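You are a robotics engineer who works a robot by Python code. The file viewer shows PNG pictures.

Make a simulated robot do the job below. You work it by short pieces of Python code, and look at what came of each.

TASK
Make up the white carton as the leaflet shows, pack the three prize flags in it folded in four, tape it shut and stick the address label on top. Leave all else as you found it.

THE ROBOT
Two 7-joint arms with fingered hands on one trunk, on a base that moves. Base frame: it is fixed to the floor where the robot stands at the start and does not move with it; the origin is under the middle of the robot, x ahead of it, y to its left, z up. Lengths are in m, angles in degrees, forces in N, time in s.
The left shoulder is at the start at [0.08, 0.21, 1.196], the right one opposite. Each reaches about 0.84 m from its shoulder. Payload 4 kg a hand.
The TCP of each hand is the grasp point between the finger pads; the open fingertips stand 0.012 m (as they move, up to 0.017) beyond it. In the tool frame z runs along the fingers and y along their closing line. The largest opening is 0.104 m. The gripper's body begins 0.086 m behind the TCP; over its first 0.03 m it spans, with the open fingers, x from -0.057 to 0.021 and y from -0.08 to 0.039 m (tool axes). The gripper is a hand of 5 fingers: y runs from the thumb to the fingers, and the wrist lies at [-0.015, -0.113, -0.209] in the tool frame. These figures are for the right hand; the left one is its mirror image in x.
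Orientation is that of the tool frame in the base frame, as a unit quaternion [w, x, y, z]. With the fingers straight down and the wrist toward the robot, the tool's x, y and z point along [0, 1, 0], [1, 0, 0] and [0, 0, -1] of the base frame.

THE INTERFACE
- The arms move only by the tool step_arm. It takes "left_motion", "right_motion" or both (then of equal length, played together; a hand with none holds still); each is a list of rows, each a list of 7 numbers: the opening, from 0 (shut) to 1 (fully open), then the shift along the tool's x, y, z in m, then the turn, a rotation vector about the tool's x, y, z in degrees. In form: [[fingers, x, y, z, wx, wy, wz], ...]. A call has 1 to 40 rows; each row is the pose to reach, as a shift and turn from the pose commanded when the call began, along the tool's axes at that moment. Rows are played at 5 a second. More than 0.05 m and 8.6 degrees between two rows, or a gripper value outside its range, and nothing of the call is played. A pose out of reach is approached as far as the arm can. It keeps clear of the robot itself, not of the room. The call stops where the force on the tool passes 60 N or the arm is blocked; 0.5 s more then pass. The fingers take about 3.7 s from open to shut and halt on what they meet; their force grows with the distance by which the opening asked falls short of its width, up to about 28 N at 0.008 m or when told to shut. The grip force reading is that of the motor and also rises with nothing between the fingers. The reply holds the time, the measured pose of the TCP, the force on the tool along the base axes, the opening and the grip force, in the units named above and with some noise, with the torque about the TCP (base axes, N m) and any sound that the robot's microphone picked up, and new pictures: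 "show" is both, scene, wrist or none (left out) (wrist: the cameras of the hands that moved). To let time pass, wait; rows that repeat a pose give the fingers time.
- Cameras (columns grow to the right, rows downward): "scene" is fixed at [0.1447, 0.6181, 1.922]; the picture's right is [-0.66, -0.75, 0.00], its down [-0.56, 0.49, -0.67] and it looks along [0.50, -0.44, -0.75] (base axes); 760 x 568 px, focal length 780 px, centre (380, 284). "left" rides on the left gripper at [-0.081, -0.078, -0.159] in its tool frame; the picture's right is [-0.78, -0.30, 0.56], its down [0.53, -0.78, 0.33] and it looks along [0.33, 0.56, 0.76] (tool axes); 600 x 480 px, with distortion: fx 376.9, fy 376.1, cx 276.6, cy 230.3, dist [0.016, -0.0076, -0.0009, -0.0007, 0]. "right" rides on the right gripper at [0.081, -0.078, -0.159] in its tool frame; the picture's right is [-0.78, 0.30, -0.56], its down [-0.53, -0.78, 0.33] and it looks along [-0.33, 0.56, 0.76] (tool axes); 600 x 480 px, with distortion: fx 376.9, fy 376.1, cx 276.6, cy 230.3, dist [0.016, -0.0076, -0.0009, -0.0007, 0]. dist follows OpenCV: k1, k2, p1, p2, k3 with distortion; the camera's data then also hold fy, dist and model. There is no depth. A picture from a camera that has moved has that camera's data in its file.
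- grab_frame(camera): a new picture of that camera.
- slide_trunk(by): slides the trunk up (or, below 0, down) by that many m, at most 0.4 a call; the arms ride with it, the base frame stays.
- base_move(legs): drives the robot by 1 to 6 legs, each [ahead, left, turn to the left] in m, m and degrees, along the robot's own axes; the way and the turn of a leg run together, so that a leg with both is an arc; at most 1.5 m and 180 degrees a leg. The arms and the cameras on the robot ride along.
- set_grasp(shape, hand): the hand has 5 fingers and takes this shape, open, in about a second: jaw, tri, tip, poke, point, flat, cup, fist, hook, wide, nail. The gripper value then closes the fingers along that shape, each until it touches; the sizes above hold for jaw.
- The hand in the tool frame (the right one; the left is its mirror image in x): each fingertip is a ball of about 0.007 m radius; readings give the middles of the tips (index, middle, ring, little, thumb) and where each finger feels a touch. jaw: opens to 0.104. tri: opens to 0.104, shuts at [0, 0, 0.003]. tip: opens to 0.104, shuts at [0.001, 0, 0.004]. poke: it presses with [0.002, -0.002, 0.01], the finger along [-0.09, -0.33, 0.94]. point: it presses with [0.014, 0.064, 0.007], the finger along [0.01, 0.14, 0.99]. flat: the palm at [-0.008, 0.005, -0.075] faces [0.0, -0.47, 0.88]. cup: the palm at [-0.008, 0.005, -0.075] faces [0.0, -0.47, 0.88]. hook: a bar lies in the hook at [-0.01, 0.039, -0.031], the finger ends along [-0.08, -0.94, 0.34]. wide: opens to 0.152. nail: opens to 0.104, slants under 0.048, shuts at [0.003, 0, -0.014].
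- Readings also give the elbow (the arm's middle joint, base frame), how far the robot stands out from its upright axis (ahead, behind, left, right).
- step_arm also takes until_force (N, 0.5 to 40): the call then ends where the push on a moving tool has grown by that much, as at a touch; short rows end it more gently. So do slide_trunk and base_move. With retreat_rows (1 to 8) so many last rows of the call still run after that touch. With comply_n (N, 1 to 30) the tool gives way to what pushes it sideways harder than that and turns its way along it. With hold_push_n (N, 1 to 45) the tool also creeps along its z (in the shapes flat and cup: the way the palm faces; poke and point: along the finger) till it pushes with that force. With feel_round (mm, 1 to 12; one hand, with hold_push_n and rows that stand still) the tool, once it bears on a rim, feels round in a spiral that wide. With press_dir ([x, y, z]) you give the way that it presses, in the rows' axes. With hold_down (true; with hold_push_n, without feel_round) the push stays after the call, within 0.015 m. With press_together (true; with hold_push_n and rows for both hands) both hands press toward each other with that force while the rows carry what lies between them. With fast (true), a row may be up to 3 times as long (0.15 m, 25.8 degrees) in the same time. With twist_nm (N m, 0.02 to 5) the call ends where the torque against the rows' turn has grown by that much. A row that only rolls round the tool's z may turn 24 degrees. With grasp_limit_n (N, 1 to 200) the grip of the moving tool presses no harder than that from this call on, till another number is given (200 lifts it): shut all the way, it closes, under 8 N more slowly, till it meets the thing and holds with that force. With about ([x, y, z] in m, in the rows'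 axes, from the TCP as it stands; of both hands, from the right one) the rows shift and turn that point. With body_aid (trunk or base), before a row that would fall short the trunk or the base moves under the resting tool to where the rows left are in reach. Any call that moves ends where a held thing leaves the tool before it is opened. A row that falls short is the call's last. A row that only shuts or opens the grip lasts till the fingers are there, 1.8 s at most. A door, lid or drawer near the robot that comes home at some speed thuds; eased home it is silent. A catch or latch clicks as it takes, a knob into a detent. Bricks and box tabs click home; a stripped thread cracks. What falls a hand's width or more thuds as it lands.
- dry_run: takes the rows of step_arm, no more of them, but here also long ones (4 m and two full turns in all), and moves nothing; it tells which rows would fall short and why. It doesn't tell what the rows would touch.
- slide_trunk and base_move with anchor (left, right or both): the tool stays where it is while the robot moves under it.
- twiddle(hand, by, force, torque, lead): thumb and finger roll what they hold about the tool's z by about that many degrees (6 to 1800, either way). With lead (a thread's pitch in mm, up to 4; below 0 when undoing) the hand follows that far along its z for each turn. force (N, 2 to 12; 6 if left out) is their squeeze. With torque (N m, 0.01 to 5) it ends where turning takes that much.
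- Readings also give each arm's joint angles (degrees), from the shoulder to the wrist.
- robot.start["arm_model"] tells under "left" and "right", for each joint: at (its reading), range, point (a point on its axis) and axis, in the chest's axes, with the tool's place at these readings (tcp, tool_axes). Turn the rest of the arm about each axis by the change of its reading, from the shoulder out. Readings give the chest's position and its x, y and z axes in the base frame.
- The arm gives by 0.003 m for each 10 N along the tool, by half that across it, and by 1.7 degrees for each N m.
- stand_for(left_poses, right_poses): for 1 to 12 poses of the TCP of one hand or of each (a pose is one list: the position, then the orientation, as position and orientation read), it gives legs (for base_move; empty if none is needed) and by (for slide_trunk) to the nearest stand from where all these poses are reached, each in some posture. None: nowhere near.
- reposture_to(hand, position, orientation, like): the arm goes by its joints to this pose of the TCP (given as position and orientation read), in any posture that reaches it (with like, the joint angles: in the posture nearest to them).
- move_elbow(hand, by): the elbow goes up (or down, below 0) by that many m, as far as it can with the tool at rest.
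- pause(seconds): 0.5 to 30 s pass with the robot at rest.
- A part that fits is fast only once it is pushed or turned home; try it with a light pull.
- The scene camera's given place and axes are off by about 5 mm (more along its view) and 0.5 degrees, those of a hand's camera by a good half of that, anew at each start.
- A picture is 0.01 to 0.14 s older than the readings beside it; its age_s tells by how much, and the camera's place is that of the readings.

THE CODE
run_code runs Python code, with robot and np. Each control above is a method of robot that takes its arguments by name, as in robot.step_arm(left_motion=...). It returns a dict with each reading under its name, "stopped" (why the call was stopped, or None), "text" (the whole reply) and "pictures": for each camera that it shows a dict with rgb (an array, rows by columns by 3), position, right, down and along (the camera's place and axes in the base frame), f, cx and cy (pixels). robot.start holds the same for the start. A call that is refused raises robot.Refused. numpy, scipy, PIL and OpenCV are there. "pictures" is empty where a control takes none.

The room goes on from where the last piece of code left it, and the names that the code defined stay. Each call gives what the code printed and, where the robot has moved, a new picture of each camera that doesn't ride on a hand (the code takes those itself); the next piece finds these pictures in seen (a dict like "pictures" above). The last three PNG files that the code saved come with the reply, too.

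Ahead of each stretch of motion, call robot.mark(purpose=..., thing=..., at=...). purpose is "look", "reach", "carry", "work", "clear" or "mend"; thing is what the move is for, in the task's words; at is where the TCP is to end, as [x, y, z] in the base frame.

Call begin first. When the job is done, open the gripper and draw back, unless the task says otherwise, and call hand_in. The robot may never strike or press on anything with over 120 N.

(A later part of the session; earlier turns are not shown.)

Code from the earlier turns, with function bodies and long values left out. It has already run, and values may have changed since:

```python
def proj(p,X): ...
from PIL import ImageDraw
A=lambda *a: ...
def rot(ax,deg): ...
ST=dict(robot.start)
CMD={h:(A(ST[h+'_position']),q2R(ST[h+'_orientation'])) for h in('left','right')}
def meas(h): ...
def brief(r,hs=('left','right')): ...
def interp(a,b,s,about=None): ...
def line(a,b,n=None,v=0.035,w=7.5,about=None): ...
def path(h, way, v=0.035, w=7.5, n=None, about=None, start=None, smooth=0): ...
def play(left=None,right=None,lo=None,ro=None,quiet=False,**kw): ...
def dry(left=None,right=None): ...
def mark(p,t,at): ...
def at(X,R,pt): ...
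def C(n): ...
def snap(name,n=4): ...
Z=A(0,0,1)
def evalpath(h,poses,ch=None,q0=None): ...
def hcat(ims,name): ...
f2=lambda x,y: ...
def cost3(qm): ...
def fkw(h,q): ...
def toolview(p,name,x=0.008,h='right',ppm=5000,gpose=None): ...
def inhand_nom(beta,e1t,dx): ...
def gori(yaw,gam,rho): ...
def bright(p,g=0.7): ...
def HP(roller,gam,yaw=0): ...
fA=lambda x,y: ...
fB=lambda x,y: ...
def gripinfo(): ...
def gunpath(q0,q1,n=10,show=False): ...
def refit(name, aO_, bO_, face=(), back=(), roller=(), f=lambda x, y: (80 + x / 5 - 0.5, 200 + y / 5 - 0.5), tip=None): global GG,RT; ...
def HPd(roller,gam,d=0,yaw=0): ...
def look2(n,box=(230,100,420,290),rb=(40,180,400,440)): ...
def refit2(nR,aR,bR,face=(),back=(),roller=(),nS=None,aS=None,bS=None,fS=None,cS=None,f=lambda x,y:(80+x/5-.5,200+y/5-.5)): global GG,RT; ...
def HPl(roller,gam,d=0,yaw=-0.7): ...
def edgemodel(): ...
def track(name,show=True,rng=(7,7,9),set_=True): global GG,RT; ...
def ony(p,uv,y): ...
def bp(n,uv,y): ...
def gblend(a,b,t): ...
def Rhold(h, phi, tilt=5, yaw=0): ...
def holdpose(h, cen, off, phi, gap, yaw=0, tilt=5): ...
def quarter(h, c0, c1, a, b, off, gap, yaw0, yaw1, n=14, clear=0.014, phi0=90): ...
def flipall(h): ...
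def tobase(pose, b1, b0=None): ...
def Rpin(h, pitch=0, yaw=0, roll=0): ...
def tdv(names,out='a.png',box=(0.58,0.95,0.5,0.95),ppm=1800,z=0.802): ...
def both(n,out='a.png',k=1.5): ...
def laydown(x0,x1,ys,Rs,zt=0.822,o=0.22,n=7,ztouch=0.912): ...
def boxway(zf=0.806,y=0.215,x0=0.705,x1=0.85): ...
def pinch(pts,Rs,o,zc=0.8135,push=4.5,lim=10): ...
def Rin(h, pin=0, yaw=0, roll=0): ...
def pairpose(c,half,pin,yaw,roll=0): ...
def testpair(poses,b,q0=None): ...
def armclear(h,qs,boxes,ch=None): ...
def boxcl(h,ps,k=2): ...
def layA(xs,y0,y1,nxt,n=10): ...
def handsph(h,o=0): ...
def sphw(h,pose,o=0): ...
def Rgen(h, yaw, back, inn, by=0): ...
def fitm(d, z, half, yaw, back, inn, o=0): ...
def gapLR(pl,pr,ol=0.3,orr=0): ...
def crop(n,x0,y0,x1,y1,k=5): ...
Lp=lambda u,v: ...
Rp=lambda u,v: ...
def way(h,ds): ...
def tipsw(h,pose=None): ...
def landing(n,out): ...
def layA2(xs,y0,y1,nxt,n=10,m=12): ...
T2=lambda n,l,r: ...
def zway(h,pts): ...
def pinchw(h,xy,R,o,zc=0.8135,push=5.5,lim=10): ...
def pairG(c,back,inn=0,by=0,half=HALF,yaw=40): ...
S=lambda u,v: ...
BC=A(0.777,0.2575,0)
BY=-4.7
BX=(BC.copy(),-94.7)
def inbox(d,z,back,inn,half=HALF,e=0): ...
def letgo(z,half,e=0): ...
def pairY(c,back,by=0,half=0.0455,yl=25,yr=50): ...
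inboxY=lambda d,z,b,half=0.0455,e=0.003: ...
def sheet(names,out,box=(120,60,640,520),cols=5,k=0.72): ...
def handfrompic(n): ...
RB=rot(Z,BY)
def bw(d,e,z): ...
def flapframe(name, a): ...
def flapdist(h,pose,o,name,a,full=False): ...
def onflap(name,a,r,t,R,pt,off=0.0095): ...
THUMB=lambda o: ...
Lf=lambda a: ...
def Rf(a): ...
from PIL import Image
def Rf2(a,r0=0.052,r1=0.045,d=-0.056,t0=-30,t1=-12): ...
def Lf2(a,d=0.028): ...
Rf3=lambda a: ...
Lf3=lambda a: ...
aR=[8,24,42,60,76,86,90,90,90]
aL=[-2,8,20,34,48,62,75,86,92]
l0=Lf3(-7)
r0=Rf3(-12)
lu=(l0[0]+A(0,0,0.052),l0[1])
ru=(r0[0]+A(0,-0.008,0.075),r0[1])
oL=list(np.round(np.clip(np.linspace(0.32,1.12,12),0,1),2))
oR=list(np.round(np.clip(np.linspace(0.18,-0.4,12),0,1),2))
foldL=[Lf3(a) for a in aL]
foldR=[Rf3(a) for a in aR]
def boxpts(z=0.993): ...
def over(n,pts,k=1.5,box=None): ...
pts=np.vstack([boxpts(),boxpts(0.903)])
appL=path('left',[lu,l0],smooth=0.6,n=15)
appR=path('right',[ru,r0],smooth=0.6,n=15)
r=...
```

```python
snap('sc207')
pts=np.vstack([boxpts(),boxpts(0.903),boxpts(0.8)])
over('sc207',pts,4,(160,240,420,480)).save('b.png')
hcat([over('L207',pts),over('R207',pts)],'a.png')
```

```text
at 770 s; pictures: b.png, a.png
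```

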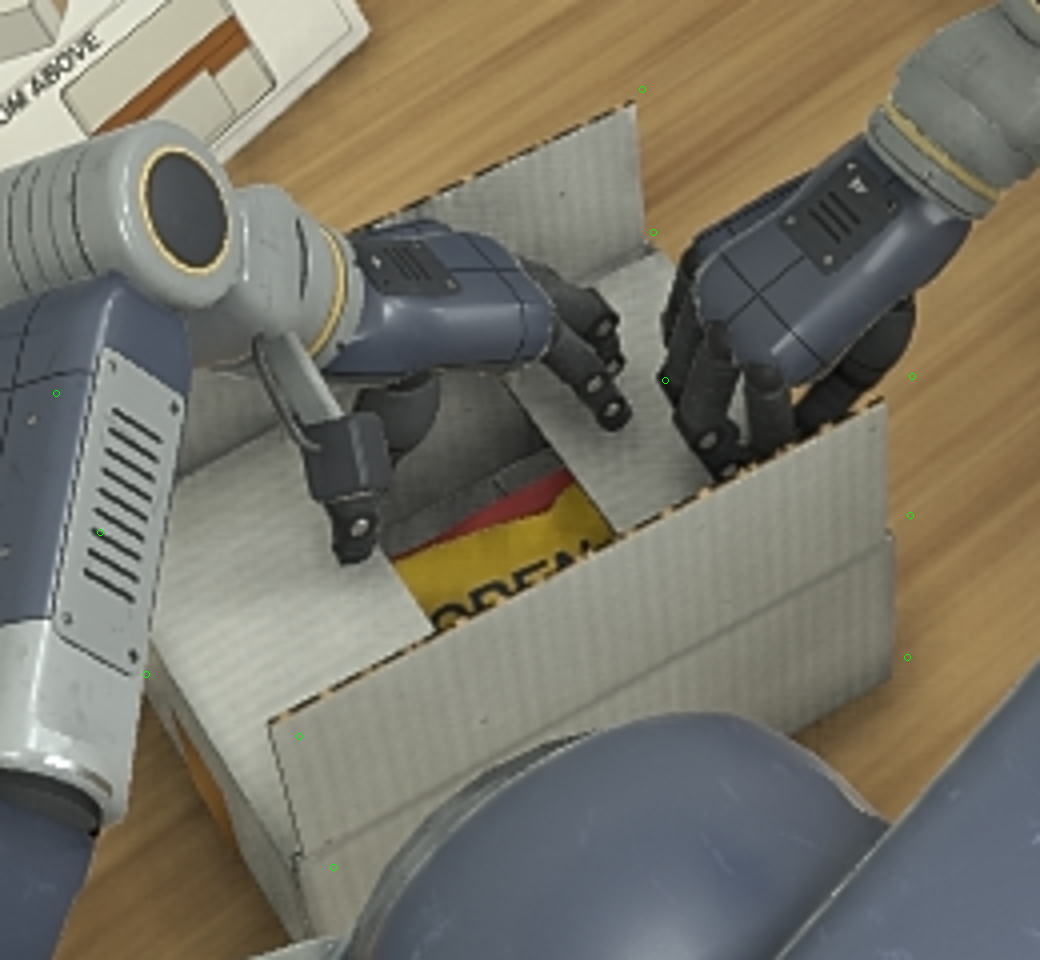

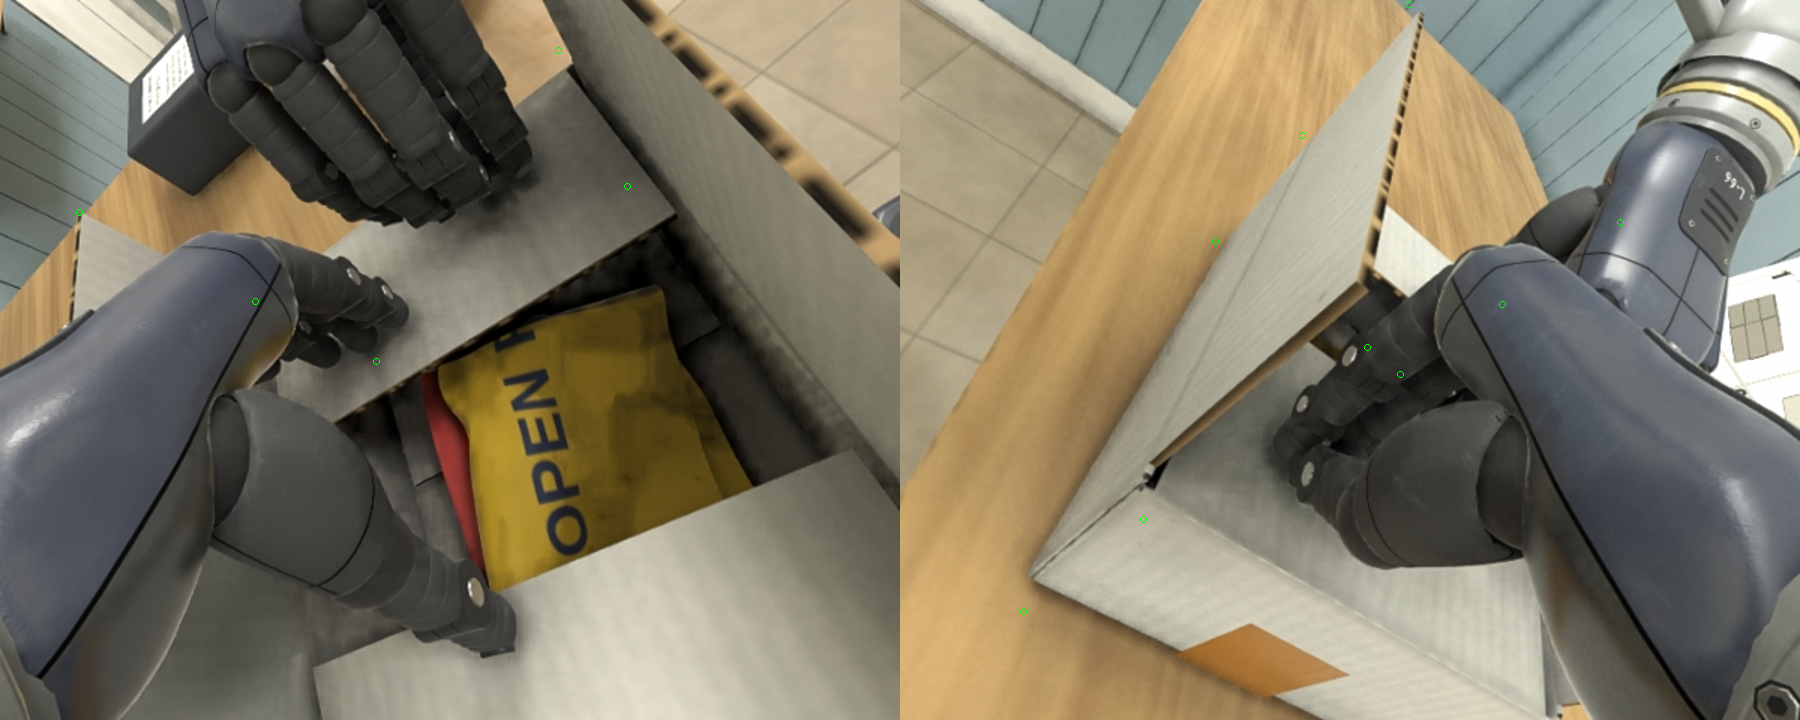

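```python
from scipy.optimize import least_squares
def fitbox(obs,x0=None):
    def res(x):
        R=rot(Z,x[2]);out=[]
        for n,uv,pt in obs:
            p=C(n);W=A(x[0],x[1],0)+R@A(pt);dd=np.linalg.norm(W-A(p['position']))
            out+=list((proj(p,W[None])[0]-A(uv))*dd/p['f']*1000)
        return np.array(out)
    s=least_squares(res,x0 if x0 is not None else [BC[0],BC[1],BY]);print(s.x,s.fun.round(1));return s.x
def setbox(x):
    global BC,BY,RB,BX
    BC=A(x[0],x[1],0);BY=float(x[2]);RB=rot(Z,BY);BX=(BC,BY+90)
print(BX)
sc=lambda u,v,k=4,o=(160,240):(u/k+o[0]-.5,v/k+o[1]-.5)
hc=lambda u,v:((u%900)/1.5-.5,v/1.5-.5)
x=fitbox([('sc207',sc(635,103),(0.09,-0.13,0.993)),('sc207',sc(885,398),(-0.09,-0.13,0.993)),('sc207',sc(268,720),(-0.09,0.13,0.993)),('R207',hc(1030,577),(-0.0915,-0.131,0.8)),('R207',hc(1145,485),(-0.0915,-0.131,0.903)),('R207',hc(1420,12),(-0.09,0.13,0.993)),('L207',hc(80,215),(0.09,-0.13,0.993))])
```

```text
(array([0.777 , 0.2575, 0.    ]), -94.7)
[ 0.7801  0.2644 -6.9222] [ 1.2 -1.1  1.5 -1.9 -2.1  4.4  0.9  1.9  1.4 -1.   0.6  0.6  2.5 -0.3]
at 770 s; pictures: none, as the robot has not moved
```

```python
setbox(x)
def touchflap(h,name,a,r,t,R,o=0,gap=0.0):
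    H,dv,n,ax,hl=flapframe(name,a);off=0.09
    for i in range(40):
        pose=(H+dv*r+ax*t+n*off,R);d=flapdist(h,pose,o,name,a,True)
        if abs(d[0]-gap)<2e-4: break
        off-=(d[0]-gap)*0.9
    return pose,d
pl=CMD['left']
for yaw,b0,b1,inn in((60,-35,-15,-10),(70,-35,-15,-10),(45,-30,-15,-10)):
    print(yaw,b0,b1,inn);ps=[]
    for a in(-10,0,15,30,45,60,75,90):
        R=Rgen('right',yaw,np.interp(a,[0,90],[b0,b1]),inn,BY)
        p,d=touchflap('right','N',a,0.06,-0.065,R);ps.append(p)
        print(a,p[0],d,gapLR(pl,p,1,0))
    mm,ee,els,qs=evalpath('right',line(CMD['right'],ps[0])+ps);print(mm,ee,qs[-8].round(),qs[-1].round(),els[-8])
```

```text
60 -35 -15 -10
-10 [0.634  0.2167 0.9572] (np.float64(0.0001), 21, array([ 0.084, -0.088,  0.01 ])) 0.112
0 [0.6483 0.2149 0.965 ] (np.float64(0.0001), 21, array([ 0.089, -0.088,  0.01 ])) 0.099
15 [0.6716 0.2121 0.9702] (np.float64(0.0), 21, array([ 0.093, -0.088,  0.009])) 0.076
30 [0.6922 0.2096 0.9689] (np.float64(0.0001), 14, array([ 0.08 , -0.077,  0.01 ])) 0.055
45 [0.7112 0.2073 0.9613] (np.float64(0.0001), 14, array([ 0.083, -0.077,  0.01 ])) 0.036
60 [0.7268 0.2054 0.9484] (np.float64(0.0), 7, array([ 0.071, -0.067,  0.01 ])) 0.017
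75 [0.7368 0.2042 0.9343] (np.float64(0.0), 28, array([ 0.055, -0.073,  0.01 ])) 0.005
90 [0.7425 0.2035 0.9202] (np.float64(0.0001), 28, array([ 0.056, -0.073,  0.01 ])) -0.005
14.724677205667831 9.515720899369162e-06 [ 23. -45. -35. 132.  29. -43. -85.] [ 41.   6. -58. 110.  32. -66. -39.] [0.1657 0.1287 1.0501]
70 -35 -15 -10
-10 [0.6315 0.217  0.9568] (np.float64(0.0001), 21, array([ 0.086, -0.082,  0.01 ])) 0.111
0 [0.6464 0.2152 0.965 ] (np.float64(0.0001), 21, array([ 0.091, -0.082,  0.009])) 0.097
15 [0.6712 0.2122 0.9703] (np.float64(0.0001), 14, array([ 0.078, -0.073,  0.01 ])) 0.073
30 [0.6919 0.2096 0.9691] (np.float64(0.0001), 14, array([ 0.082, -0.073,  0.01 ])) 0.053
45 [0.7113 0.2073 0.9612] (np.float64(0.0001), 14, array([ 0.084, -0.072,  0.01 ])) 0.033
60 [0.7269 0.2054 0.9482] (np.float64(0.0), 7, array([ 0.071, -0.065,  0.01 ])) 0.015
75 [0.7367 0.2042 0.9344] (np.float64(0.0001), 28, array([ 0.056, -0.074,  0.01 ])) 0.004
90 [0.7425 0.2035 0.9199] (np.float64(0.0001), 28, array([ 0.057, -0.074,  0.01 ])) -0.005
13.807754173019958 9.25829622310417e-06 [ 26. -41. -36. 133.  29. -54. -90.] [ 35.  11. -52. 108.  40. -70. -49.] [0.1825 0.1326 1.0362]
45 -30 -15 -10
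-10 [0.6375 0.2162 0.9579] (np.float64(0.0001), 21, array([ 0.078, -0.097,  0.01 ])) 0.111
0 [0.6508 0.2146 0.965 ] (np.float64(0.0), 21, array([ 0.082, -0.097,  0.01 ])) 0.098
15 [0.6722 0.212  0.97  ] (np.float64(0.0), 21, array([ 0.086, -0.097,  0.01 ])) 0.077
30 [0.6924 0.2096 0.9688] (np.float64(0.0), 14, array([ 0.075, -0.083,  0.01 ])) 0.058
45 [0.7109 0.2073 0.9616] (np.float64(0.0001), 14, array([ 0.078, -0.082,  0.01 ])) 0.038
60 [0.7265 0.2054 0.949 ] (np.float64(0.0001), 7, array([ 0.069, -0.07 ,  0.01 ])) 0.022
75 [0.7368 0.2042 0.934 ] (np.float64(0.0), 28, array([ 0.053, -0.071,  0.01 ])) 0.007
90 [0.7425 0.2035 0.9205] (np.float64(0.0001), 28, array([ 0.054, -0.071,  0.01 ])) 0.0
15.02379658713113 1.6928689788858554e-05 [ 25. -47. -39. 132.  17. -37. -65.] [ 69.  -7. -84. 113.  17. -63. -32.] [0.161  0.1377 1.0595]
at 770 s; pictures: none, as the robot has not moved
```

```python
for yaw,b0,b1,inn,e in((70,-22,-10,-13,-0.085),(80,-22,-10,-13,-0.085),(70,-15,-10,-13,-0.09),(60,-15,-10,-13,-0.085)):
    print(yaw,b0,b1,inn,e);ps=[]
    for a in(-10,0,15,30,45,60,75,90):
        R=Rgen('right',yaw,np.interp(a,[0,90],[b0,b1]),inn,BY)
        p,d=touchflap('right','N',a,np.interp(a,[0,90],[0.06,0.055]),e,R);ps.append(p)
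        print(a,p[0],d[1:],gapLR(pl,p,1,0))
    mm,ee,els,qs=evalpath('right',line(CMD['right'],ps[0])+ps);print(mm,ee,qs[-8].round(),qs[-1].round(),els[-8])
print(ST['right_elbow'])
```

```text
70 -22 -10 -13 -0.085
-10 [0.6239 0.1978 0.9559] (21, array([ 0.077, -0.102,  0.01 ])) 0.114
0 [0.6371 0.1962 0.965 ] (21, array([ 0.084, -0.102,  0.01 ])) 0.103
15 [0.6595 0.1934 0.9719] (21, array([ 0.09 , -0.101,  0.01 ])) 0.084
30 [0.6849 0.1903 0.9698] (21, array([ 0.095, -0.101,  0.008])) 0.062
45 [0.7044 0.188  0.9623] (14, array([ 0.08 , -0.092,  0.01 ])) 0.043
60 [0.7202 0.1861 0.9491] (14, array([ 0.082, -0.092,  0.01 ])) 0.027
75 [0.7303 0.1848 0.9333] (28, array([ 0.052, -0.093,  0.01 ])) 0.013
90 [0.7351 0.1843 0.9201] (28, array([ 0.052, -0.093,  0.01 ])) 0.007
12.99041783139856 7.668978192568845e-06 [ 34. -30. -35. 134.  33. -77. -77.] [ 34.  11. -44. 106.  47. -77. -52.] [0.2345 0.1285 0.9989]
80 -22 -10 -13 -0.085
-10 [0.6224 0.1979 0.9556] (21, array([ 0.079, -0.095,  0.01 ])) 0.113
0 [0.6358 0.1963 0.965 ] (21, array([ 0.086, -0.095,  0.01 ])) 0.101
15 [0.6593 0.1935 0.972 ] (21, array([ 0.092, -0.094,  0.009])) 0.08
30 [0.6853 0.1903 0.9696] (14, array([ 0.078, -0.088,  0.01 ])) 0.057
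45 [0.7047 0.1879 0.962 ] (14, array([ 0.081, -0.087,  0.01 ])) 0.041
60 [0.7206 0.186  0.9484] (14, array([ 0.083, -0.087,  0.01 ])) 0.024
75 [0.7303 0.1848 0.9335] (28, array([ 0.053, -0.094,  0.01 ])) 0.011
90 [0.7351 0.1843 0.9199] (28, array([ 0.054, -0.094,  0.01 ])) 0.004
14.326566265218247 8.37387064179314e-06 [ 35. -23. -37. 133.  35. -84. -80.] [ 31.  15. -42. 102.  52. -81. -60.] [0.2588 0.1108 0.9818]
70 -15 -10 -13 -0.09
-10 [0.6154 0.1937 0.9545] (22, array([ 0.093, -0.098,  0.01 ])) 0.117
0 [0.6334 0.1916 0.965 ] (21, array([ 0.079, -0.106,  0.01 ])) 0.103
15 [0.6558 0.1888 0.9727] (21, array([ 0.087, -0.106,  0.01 ])) 0.085
30 [0.6809 0.1858 0.9718] (21, array([ 0.093, -0.105,  0.009])) 0.065
45 [0.7027 0.1831 0.9633] (14, array([ 0.079, -0.097,  0.01 ])) 0.045
60 [0.7191 0.1812 0.9499] (14, array([ 0.081, -0.097,  0.01 ])) 0.03
75 [0.7297 0.1799 0.9334] (7, array([ 0.067, -0.09 ,  0.01 ])) 0.015
90 [0.7345 0.1793 0.9201] (28, array([ 0.052, -0.098,  0.01 ])) 0.011
13.605076632965108 8.105820444497359e-06 [ 36. -23. -37. 133.  34. -85. -68.] [ 34.  10. -42. 106.  47. -77. -53.] [0.2596 0.1132 0.9822]
60 -15 -10 -13 -0.085
-10 [0.6163 0.1987 0.9545] (22, array([ 0.092, -0.101,  0.011])) 0.118
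0 [0.6364 0.1962 0.965 ] (21, array([ 0.077, -0.107,  0.01 ])) 0.102
15 [0.6581 0.1936 0.9723] (21, array([ 0.084, -0.107,  0.01 ])) 0.085
30 [0.6818 0.1907 0.9716] (21, array([ 0.09 , -0.107,  0.01 ])) 0.065
45 [0.7033 0.1881 0.9633] (14, array([ 0.077, -0.096,  0.01 ])) 0.044
60 [0.7195 0.1862 0.9503] (14, array([ 0.08 , -0.096,  0.01 ])) 0.029
75 [0.7302 0.1848 0.9337] (7, array([ 0.067, -0.087,  0.01 ])) 0.015
90 [0.7351 0.1843 0.9202] (28, array([ 0.051, -0.093,  0.01 ])) 0.011
11.966131387328716 5.289212713748438e-05 [  88.   43. -132.  135.   21.  -46.    5.] [  61.   47. -102.  109.   52.  -42.   -9.] [ 0.3445 -0.1789  1.0422]
[0.446, -0.045, 0.971]
at 770 s; pictures: none, as the robot has not moved
```

```python
def Nf(a):
    R=Rgen('right',72,np.interp(a,[0,90],[-17,-11]),-13,BY)
    return touchflap('right','N',a,np.interp(a,[0,90],[0.058,0.054]),-0.09,R)[0]
n0=Nf(-8);c0=CMD['right']
u1=(c0[0]+A(-0.004,-0.006,0.1),interp(c0,n0,0.5)[1]);u2=(A(n0[0][0]+0.006,n0[0][1]-0.008,1.022),n0[1])
apN=path('right',[u1,u2,n0],smooth=0.7,v=0.03)
pushN=[Nf(a) for a in(2,14,27,40,53,66,78,88,91)]
for p in apN: print(p[0],flapdist('right',p,0,'N',0),gapLR(pl,p,1,0))
dry(None,apN+pushN)
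mm,ee,els,qs=evalpath('right',apN+pushN);print(qs.round()[::3],els[::3])
```

```text
[0.7185 0.168  0.9419] 0.016 0.026
[0.7174 0.1663 0.969 ] 0.02 0.039
[0.7162 0.1647 0.9961] 0.023 0.053
[0.7003 0.1673 1.0155] 0.016 0.072
[0.674  0.1736 1.0182] 0.01 0.089
[0.6477 0.18   1.0203] 0.022 0.109
[0.6264 0.1865 1.0087] 0.025 0.122
[0.623  0.1899 0.982 ] 0.012 0.117
[0.6206 0.1931 0.9552] 0.012 0.114
every row is in reach
right fingertips at the last pose, as now bent (base frame): [[0.729, 0.186, 0.915], [0.745, 0.177, 0.918], [0.76, 0.169, 0.923], [0.771, 0.162, 0.937], [0.731, 0.163, 0.915]]
[[ 34.  25. -44.  98.  67. -92. -61.]
 [ 38.  24. -44. 116.  62. -92. -44.]
 [ 40.  -8. -45. 138.  37. -93. -53.]
 [ 38. -16. -40. 132.  35. -86. -65.]
 [ 36.   4. -44. 120.  43. -83. -52.]
 [ 35.  10. -43. 109.  47. -79. -54.]] [[ 0.4464 -0.0461  0.9726]
 [ 0.4397 -0.0488  0.9716]
 [ 0.3195  0.0639  0.9561]
 [ 0.2879  0.0916  0.9672]
 [ 0.3666  0.0187  0.9512]
 [ 0.3885  0.0009  0.9534]]
at 772 s; pictures: scene
```

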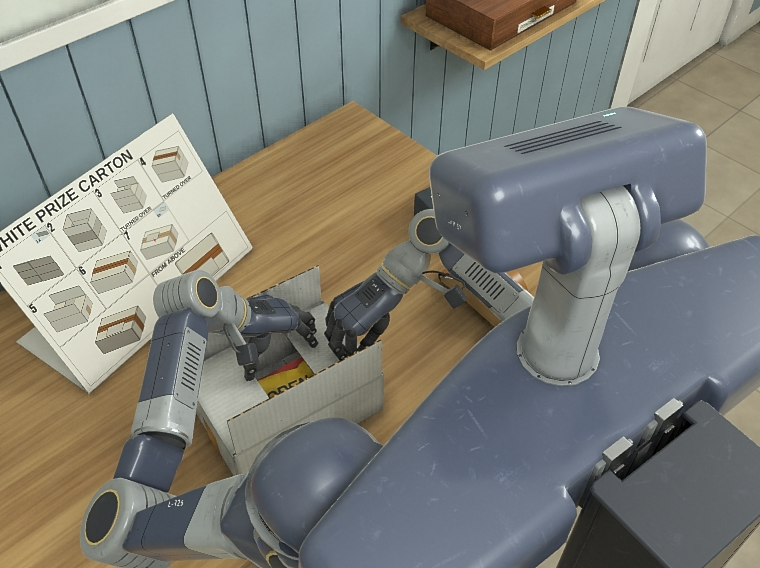

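```python
mark('reach','near long flap of the white carton',n0[0])
r=play(None,apN,None,0.0)
if not r['stopped']:
    mark('work','near long flap of the white carton',pushN[-1][0])
    r=play(None,pushN,None,0.0)
    brief(r,['left'])
snap('L208');snap('R208');snap('sc208');both(208)
over('sc208',np.vstack([boxpts(),boxpts(0.903),boxpts(0.8)]),4,(160,240,420,480)).save('b.png')
```

```text
t 773.9 stopped: None
  r P [0.6196 0.1916 0.955 ] err [-1.  -1.5 -0.2] 0.2deg F [0.0, -1.6, 2.1] T [-0.03, 0.11, 0.33] open 0.0 gf 2.8 q [36, -23, -36, 133, 34, -85, -71]
  | left_touch: [-, [0.0091, 0.0613, 0.011], -, -, [-0.0013, -0.0559, 0.008]]
  | right joints allow a turn about the tool's z of: [0.0, -280.0]
  | stops so far: 1, the hardest at 62 N
t 776.1 stopped: None
  r P [0.7334 0.1773 0.92  ] err [-0.3 -2.1  0.7] 0.6deg F [-4.1, -2.1, 2.4] T [-0.21, -0.24, -0.05] open 0.0 gf 3.2 q [35, 9, -43, 106, 47, -77, -56]
  | left_touch: [-, [0.0067, 0.0606, 0.0129], -, -, [0.0002, -0.0552, 0.0078]]
  | right_touch: [-, -, -, [-0.0494, 0.0169, -0.0231], -]
  | right joints allow a turn about the tool's z of: [130.0, -190.0]
  | stops so far: 1, the hardest at 62 N
t 776.1 stopped: None
  l P [0.798  0.2533 0.9154] err [ 0.1 -2.7  2.3] 0.3deg F [2.6, -0.7, 5.0] T [0.11, 0.02, -0.09] open 0.0919 gf 0.1 q [31, 54, -70, 77, 80, -74, -54]
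  | left_touch: [-, [0.0067, 0.0606, 0.0129], -, -, [0.0002, -0.0552, 0.0078]]
  | right_touch: [-, -, -, [-0.0494, 0.0169, -0.0231], -]
  | right joints allow a turn about the tool's z of: [130.0, -190.0]
  | stops so far: 1, the hardest at 62 N
at 777 s; pictures: scene, a.png, b.png
```

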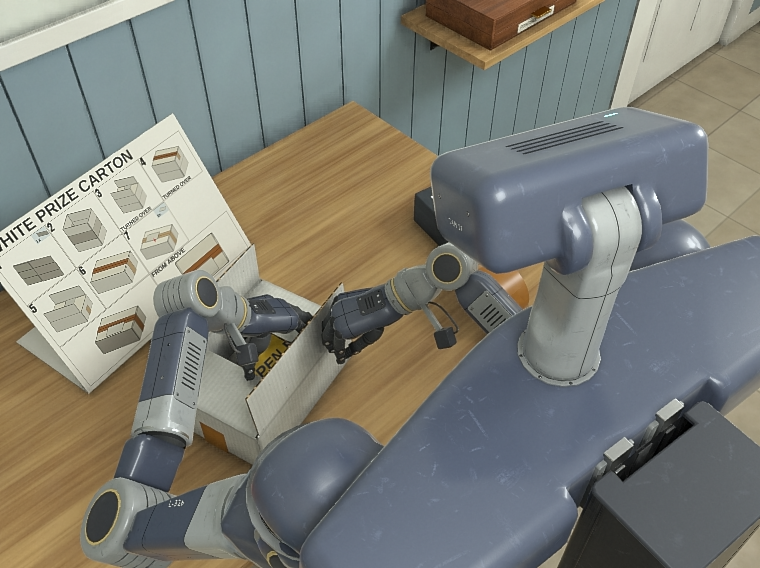

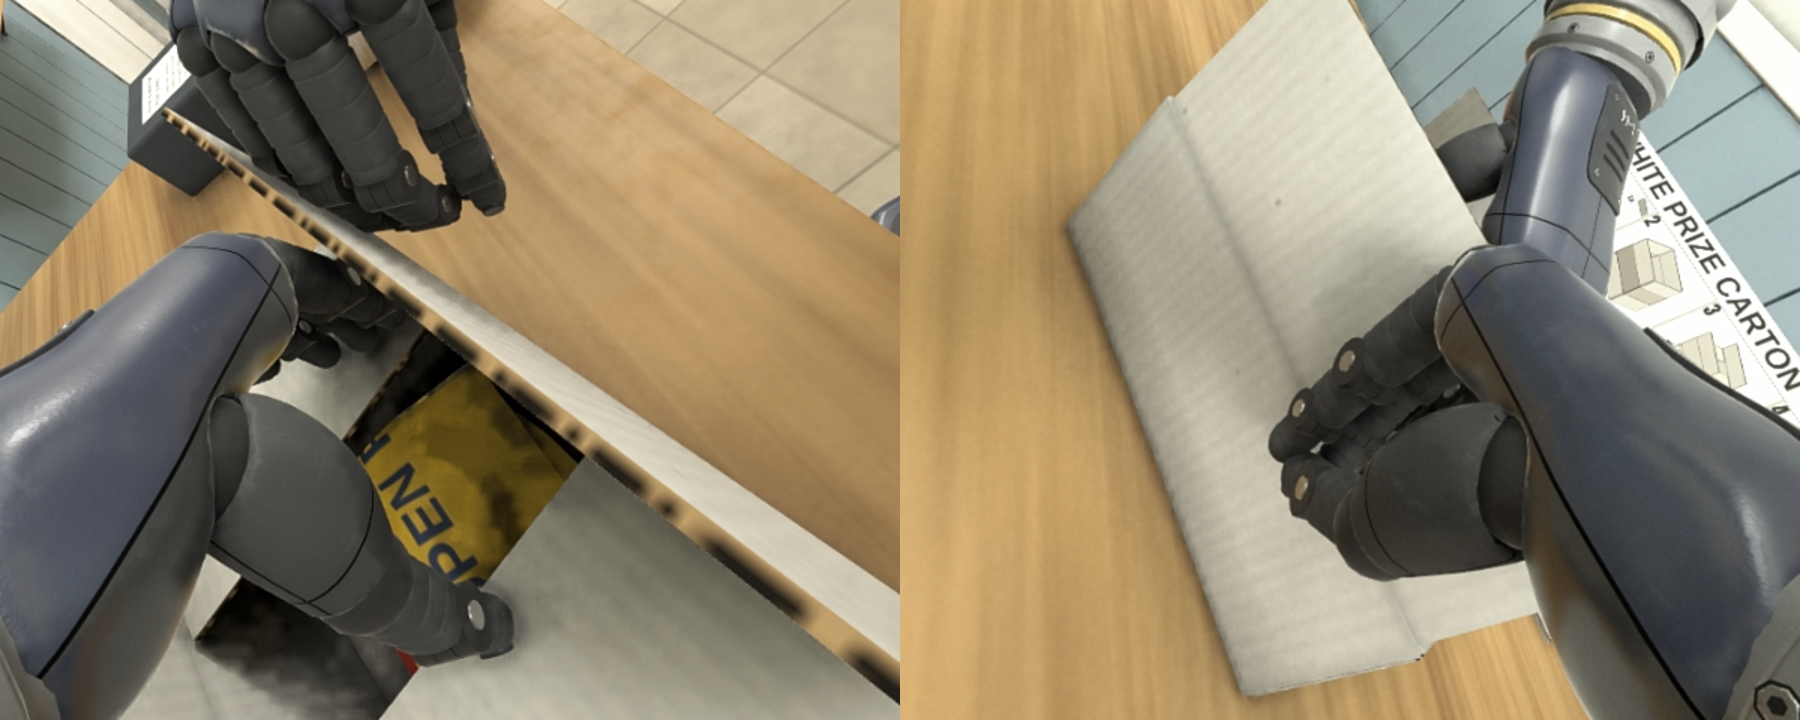

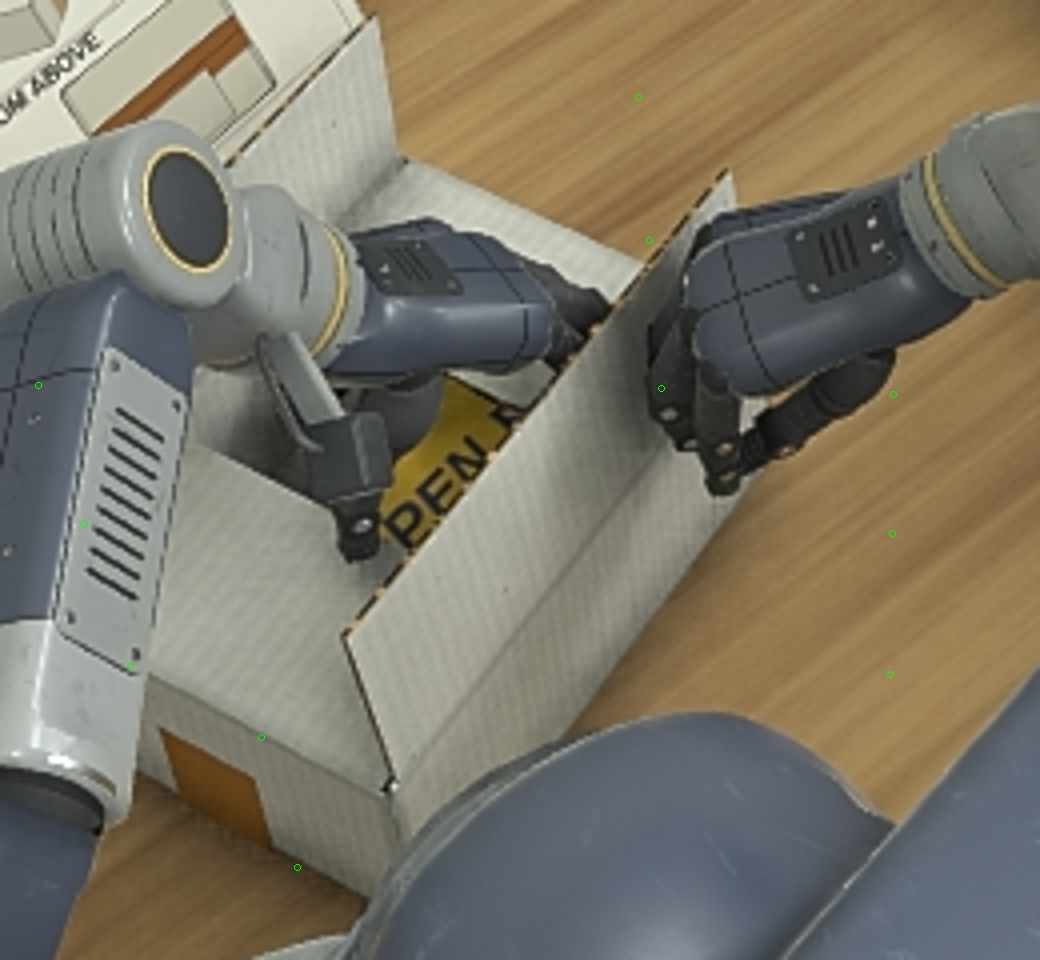

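```python
x=fitbox([('sc208',sc(374,15),(0.09,-0.13,0.993)),('sc208',sc(403,160),(0.09,-0.13,0.904)),('sc208',sc(390,790),(-0.09,0.13,0.904)),('R208',hc(1066,228),(-0.0915,0.131,0.8)),('R208',hc(1243,695),(-0.0915,-0.131,0.8)),('R208',hc(1422,657),(-0.0915,-0.131,0.903)),('R208',hc(1170,97),(-0.0915,0.131,0.903))],[0.8,0.28,20])
setbox(x)
for a in(0,10,15,20,25):
    H,dv,n,ax,hl=flapframe('N',a);print(a,(proj(C('sc208'),np.array([H+dv*0.09+ax*0.13,H+dv*0.09-ax*0.13]))-A(160,240)+.5)*4)
for h,o in(('left',1),('right',0)):
    W,rr=sphw(h,meas(h),o);print(h,((W-BC)@RB)[[0,7,14,21,28]])
print([float(flapdist('left',meas('left'),1,'N',a)) for a in range(0,100,10)])
```

```text
[ 0.8365  0.2685 19.081 ] [ 1.5 -1.2 -0.6 -2.2 -0.2 -0.1 -0.4 -2.7  1.   0.7  1.5 -0.6 -1.  -1.1]
0 [[359.3533 655.2245]
 [747.8375 170.3044]]
10 [[323.4844 638.4796]
 [714.3767 157.9655]]
15 [[306.4352 631.954 ]
 [698.1919 153.6786]]
20 [[290.1707 626.7236]
 [682.5549 150.6853]]
25 [[274.8236 622.8192]
 [667.5944 148.9983]]
left [[-0.0692 -0.0507  0.9116]
 [-0.0536 -0.0575  0.9116]
 [-0.039  -0.0639  0.9157]
 [-0.0243 -0.0702  0.9277]
 [-0.0166  0.0551  0.9122]]
right [[-0.1276 -0.0449  0.9166]
 [-0.1159 -0.0571  0.9185]
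 [-0.106  -0.0691  0.9242]
 [-0.0983 -0.0819  0.9375]
 [-0.1331 -0.059   0.9144]]
[0.004, -0.004, -0.01, -0.01, -0.01, -0.012, -0.009, -0.008, -0.008, -0.003]
at 777 s; pictures: none, as the robot has not moved
```

```python
pl=meas('left')
print('left vs far flap',[float(flapdist('left',pl,1,'F',a)) for a in range(0,100,10)])
def Ff(a,o,pitch,roll=20,e=-0.10,r=0.074,pre=0):
    R=Rpin('right',pitch,BY,roll)
    H,dv,n,ax,hl=flapframe('F',a)
    if o is None: return H+dv*(r-pre)+ax*e,R
    return touchflap('right','F',a,r,e,R,o)[0]
for roll,e in((20,-0.10),(30,-0.10),(30,-0.11)):
    print(roll,e)
    for a,p in((0,0),(15,12),(28,22)):
        ps=Ff(a,None,p,roll,e);print(' ',a,ps[0],gapLR(pl,ps,1,0.03),flapdist('right',ps,0.03,'N',3),flapdist('right',ps,0.03,'F',a,True))
    for a,p,o in((35,20,0.1),(45,15,0.22),(60,10,0.32),(75,4,0.32),(90,0,0.32)):
        R=Rpin('right',p,BY,roll);H,dv,n,ax,hl=flapframe('F',a)
        ps=at(H+dv*0.068+ax*(e-0.02)+n*0.0095,R,(-0.019,0.004+0.052*o,0.002))
        print(' ',a,ps[0],gapLR(pl,ps,1,o),flapdist('right',ps,o,'N',3),flapdist('right',ps,o,'F',a,True),flapdist('right',ps,o,'R',90))
```

```text
left vs far flap [0.071, 0.059, 0.049, 0.041, 0.034, 0.028, 0.021, 0.012, 0.011, 0.01]
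20 -0.1
  0 [0.9542 0.2034 0.979 ] 0.071 0.124 (np.float64(-0.0039), 7, array([ 0.066, -0.109,  0.006]))
  15 [0.9361 0.1971 0.9765] 0.049 0.081 (np.float64(-0.0064), 14, array([ 0.065, -0.126,  0.003]))
  28 [0.9214 0.192  0.9703] 0.031 0.044 (np.float64(-0.0075), 14, array([ 0.065, -0.126,  0.001]))
  35 [0.9165 0.1885 0.9715] 0.029 0.047 (np.float64(-0.0011), 14, array([ 0.068, -0.128,  0.008])) 0.051
  45 [0.901  0.1835 0.9644] 0.016 0.042 (np.float64(-0.001), 14, array([ 0.068, -0.128,  0.008])) 0.044
  60 [0.884  0.1774 0.9522] 0.012 0.027 (np.float64(-0.0009), 14, array([ 0.068, -0.128,  0.009])) 0.033
  75 [0.8757 0.1737 0.9388] 0.013 0.022 (np.float64(-0.0009), 14, array([ 0.068, -0.128,  0.009])) 0.018
  90 [0.8714 0.1717 0.9229] 0.018 0.02 (np.float64(-0.0009), 14, array([ 0.068, -0.128,  0.009])) 0.001
30 -0.1
  0 [0.9542 0.2034 0.979 ] 0.073 0.122 (np.float64(-0.0039), 7, array([ 0.065, -0.108,  0.006]))
  15 [0.9361 0.1971 0.9765] 0.054 0.078 (np.float64(-0.0075), 14, array([ 0.061, -0.124,  0.002]))
  28 [0.9214 0.192  0.9703] 0.034 0.041 (np.float64(-0.0075), 14, array([ 0.061, -0.124, -0.001]))
  35 [0.9169 0.1874 0.9746] 0.032 0.047 (np.float64(-0.0019), 14, array([ 0.066, -0.128,  0.008])) 0.051
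  45 [0.9014 0.1824 0.9675] 0.019 0.042 (np.float64(-0.002), 14, array([ 0.067, -0.128,  0.007])) 0.045
  60 [0.8844 0.1763 0.9553] 0.012 0.027 (np.float64(-0.0022), 14, array([ 0.067, -0.128,  0.007])) 0.032
  75 [0.8761 0.1723 0.9418] 0.012 0.022 (np.float64(-0.0022), 14, array([ 0.068, -0.128,  0.007])) 0.017
  90 [0.8719 0.1701 0.9257] 0.018 0.021 (np.float64(-0.0023), 14, array([ 0.068, -0.128,  0.007])) -0.0
30 -0.11
  0 [0.9575 0.1939 0.979 ] 0.08 0.123 (np.float64(-0.0039), 7, array([ 0.065, -0.118,  0.006]))
  15 [0.9394 0.1877 0.9765] 0.059 0.082 (np.float64(-0.0055), 7, array([ 0.065, -0.118,  0.004]))
  28 [0.9247 0.1826 0.9703] 0.041 0.046 (np.float64(-0.0069), 7, array([ 0.065, -0.119,  0.003]))
  35 [0.9201 0.1779 0.9746] 0.039 0.052 (np.float64(-0.0013), 28, array([ 0.082, -0.109, -0.008])) 0.052
  45 [0.9046 0.173  0.9675] 0.028 0.043 (np.float64(0.002), 7, array([ 0.069, -0.122,  0.012])) 0.046
  60 [0.8877 0.1669 0.9553] 0.021 0.028 (np.float64(0.002), 14, array([ 0.067, -0.138,  0.007])) 0.033
  75 [0.8794 0.1629 0.9418] 0.022 0.025 (np.float64(0.002), 14, array([ 0.068, -0.138,  0.007])) 0.018
  90 [0.8752 0.1607 0.9257] 0.028 0.025 (np.float64(0.002), 14, array([ 0.068, -0.138,  0.007])) 0.004
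at 777 s; pictures: none, as the robot has not moved
```

```python
RO=12;EE=-0.098
g0=Ff(0,None,0,RO,EE);c0=CMD['right']
w1=(bw(-0.145,-0.085,1.0),interp(c0,g0,0.3)[1]);w2=(bw(-0.05,-0.125,1.035),interp(c0,g0,0.65)[1]);w3=(g0[0]+A(0,0,0.05),g0[1])
apF=path('right',[w1,w2,w3,g0],smooth=0.7,v=0.035)
oF=list(np.round(np.clip(np.linspace(0.05,0.6,len(apF)),0,0.33),2))
for p,o in zip(apF,oF): print(p[0],o,flapdist('right',p,o,'N',4),flapdist('right',p,o,'F',0),gapLR(pl,p,1,o))
def Fp(a,o,p,r=0.066):
    R=Rpin('right',p,BY,RO);H,dv,n,ax,hl=flapframe('F',a)
    return at(H+dv*r+ax*(EE-0.010)+n*0.0092,R,(-0.011,0.004+0.052*o,0.004))
arc1=[Ff(a,None,p,RO,EE) for a,p in((7,6),(14,12),(21,18),(28,22))]
seq=[(32,0.07,22),(36,0.12,20),(42,0.17,17),(49,0.22,14),(57,0.27,10),(67,0.3,6),(78,0.3,2),(87,0.3,0),(90,0.3,0)]
arc2=[Fp(a,o,p) for a,o,p in seq]
for ps,(a,o,p) in zip(arc2,seq): print(a,ps[0],gapLR(pl,ps,1,o),flapdist('right',ps,o,'N',4),flapdist('right',ps,o,'F',a,True),flapdist('right',ps,o,'R',90))
dry(None,apF+arc1+arc2)
mm,ee,els,qs=evalpath('right',apF+arc1+arc2);print(mm,qs.round()[::4])
```

```text
[0.7313 0.1648 0.9498] 0.05 0.002 0.174 0.027
[0.729  0.1502 0.9803] 0.1 0.018 0.184 0.049
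[0.7454 0.1397 1.0058] 0.16 0.015 0.175 0.056
[0.7773 0.1375 1.017 ] 0.21 0.013 0.149 0.054
[0.8094 0.1354 1.0279] 0.27 0.02 0.124 0.058
[0.8418 0.1416 1.0339] 0.32 0.031 0.097 0.056
[0.8715 0.1579 1.033 ] 0.33 0.054 0.067 0.056
[0.9009 0.1748 1.0316] 0.33 0.08 0.04 0.055
[0.9302 0.1918 1.0301] 0.33 0.108 0.022 0.061
[0.9527 0.2048 1.0128] 0.33 0.126 0.014 0.066
[0.9536 0.2053 0.979 ] 0.33 0.117 0.012 0.059
32 [0.9196 0.1941 0.969 ] 0.025 0.044 (np.float64(-0.0014), 14, array([ 0.067, -0.124,  0.008])) 0.049
36 [0.9133 0.1921 0.9663] 0.021 0.043 (np.float64(-0.0012), 14, array([ 0.067, -0.124,  0.008])) 0.046
42 [0.9053 0.1894 0.9626] 0.015 0.043 (np.float64(-0.0009), 14, array([ 0.067, -0.124,  0.009])) 0.042
49 [0.8969 0.1864 0.9577] 0.009 0.038 (np.float64(-0.0006), 14, array([ 0.067, -0.124,  0.009])) 0.037
57 [0.8884 0.1833 0.9517] 0.007 0.032 (np.float64(-0.0003), 7, array([ 0.066, -0.108,  0.009])) 0.032
67 [0.8806 0.1804 0.9434] 0.009 0.027 (np.float64(-0.0003), 7, array([ 0.066, -0.108,  0.009])) 0.025
78 [0.8757 0.1784 0.9332] 0.008 0.024 (np.float64(-0.0003), 7, array([ 0.066, -0.108,  0.009])) 0.015
87 [0.8732 0.1774 0.9238] 0.009 0.023 (np.float64(-0.0003), 7, array([ 0.066, -0.108,  0.009])) 0.005
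90 [0.8727 0.1772 0.9204] 0.009 0.022 (np.float64(-0.0003), 7, array([ 0.066, -0.108,  0.009])) 0.002
every row is in reach
right fingertips at the last pose, as now bent (base frame): [[0.873, 0.184, 0.918], [0.878, 0.167, 0.914], [0.885, 0.152, 0.914], [0.891, 0.137, 0.925], [0.868, 0.174, 0.919]]
26.000672062293674 [[ 35.  13. -42. 111.  47. -82. -45.]
 [ 24.  39. -35. 101.  46. -88. -11.]
 [  6.  58. -33.  67.  39. -78.   7.]
 [  7.  45. -35.  74.  30. -61.  10.]
 [ 11.  33. -35.  84.  25. -54.   8.]
 [ 12.  37. -36.  83.  29. -69.   8.]]
at 779 s; pictures: scene
```

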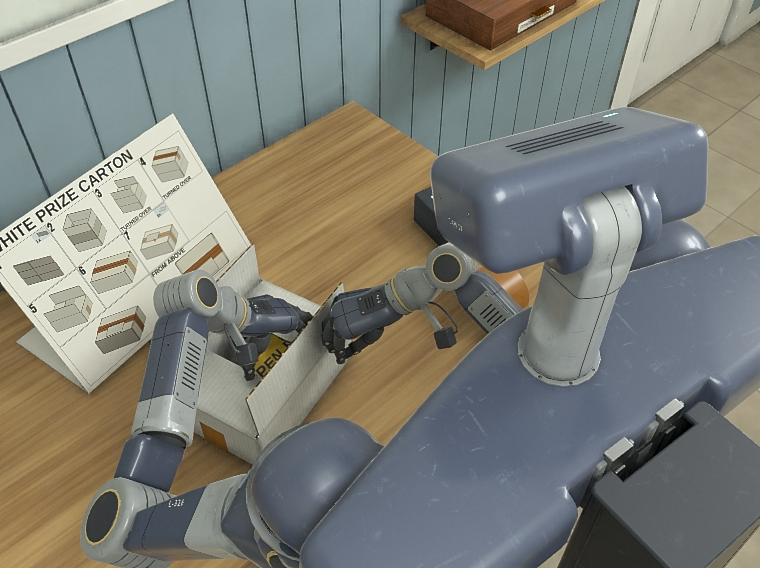

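```python
w0=(c0[0]+RB@A(-0.012,-0.004,0.012),c0[1])
apF=path('right',[w0,w1,w2,w3,g0],smooth=0.6,v=0.035)
oF=list(np.round(np.clip(np.linspace(0.05,0.62,len(apF)),0,0.3),2))
mark('mend','far long flap of the white carton',g0[0])
r=play(None,apF,None,oF)
snap('R209');snap('L209');both(209)
if not r['stopped']:
    r=play(None,[g0],None,0.0,grasp_limit_n=200)
snap('sc209');over('sc209',np.vstack([boxpts(),boxpts(0.903),boxpts(0.8)]),4,(160,210,420,480)).save('b.png')
```

```text
t 781.3 stopped: None
  r P [0.9535 0.204  0.98  ] err [-0.1 -1.3  1. ] 0.2deg F [-0.3, 0.1, 2.9] T [-0.37, 0.27, 0.24] open 0.0304 gf 0.1 q [2, 57, -35, 58, 38, -69, 8]
  | left_touch: [-, [0.0067, 0.062, 0.0124], -, -, [0.0, -0.0561, 0.0081]]
  | right joints allow a turn about the tool's z of: [90.0, -60.0]
  | stops so far: 1, the hardest at 62 N
t 784.1 stopped: None
  r P [0.9535 0.2042 0.9792] err [-0.1 -1.1  0.2] 0.3deg F [2.2, -0.4, 1.9] T [-0.17, 0.24, 0.35] open 0.0 gf 27.9 q [2, 57, -35, 58, 38, -69, 8]
  | left_mean force: [1.24, -0.75, 5.1]
  | left_touch: [-, [0.0075, 0.0618, 0.0117], -, -, [0.002, -0.0573, 0.0081]]
  | right_mean force: [0.5, 0.18, 2.81]
  | right_touch: [[0.0048, 0.0011, 0.0042], [-0.0105, 0.0013, 0.0036], [-0.0278, 0.0016, 0.0005], -, [0.0, -0.003, 0.003]]
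  | right joints allow a turn about the tool's z of: [90.0, -60.0]
  | stops so far: 1, the hardest at 62 N
at 784 s; pictures: scene, a.png, b.png
```

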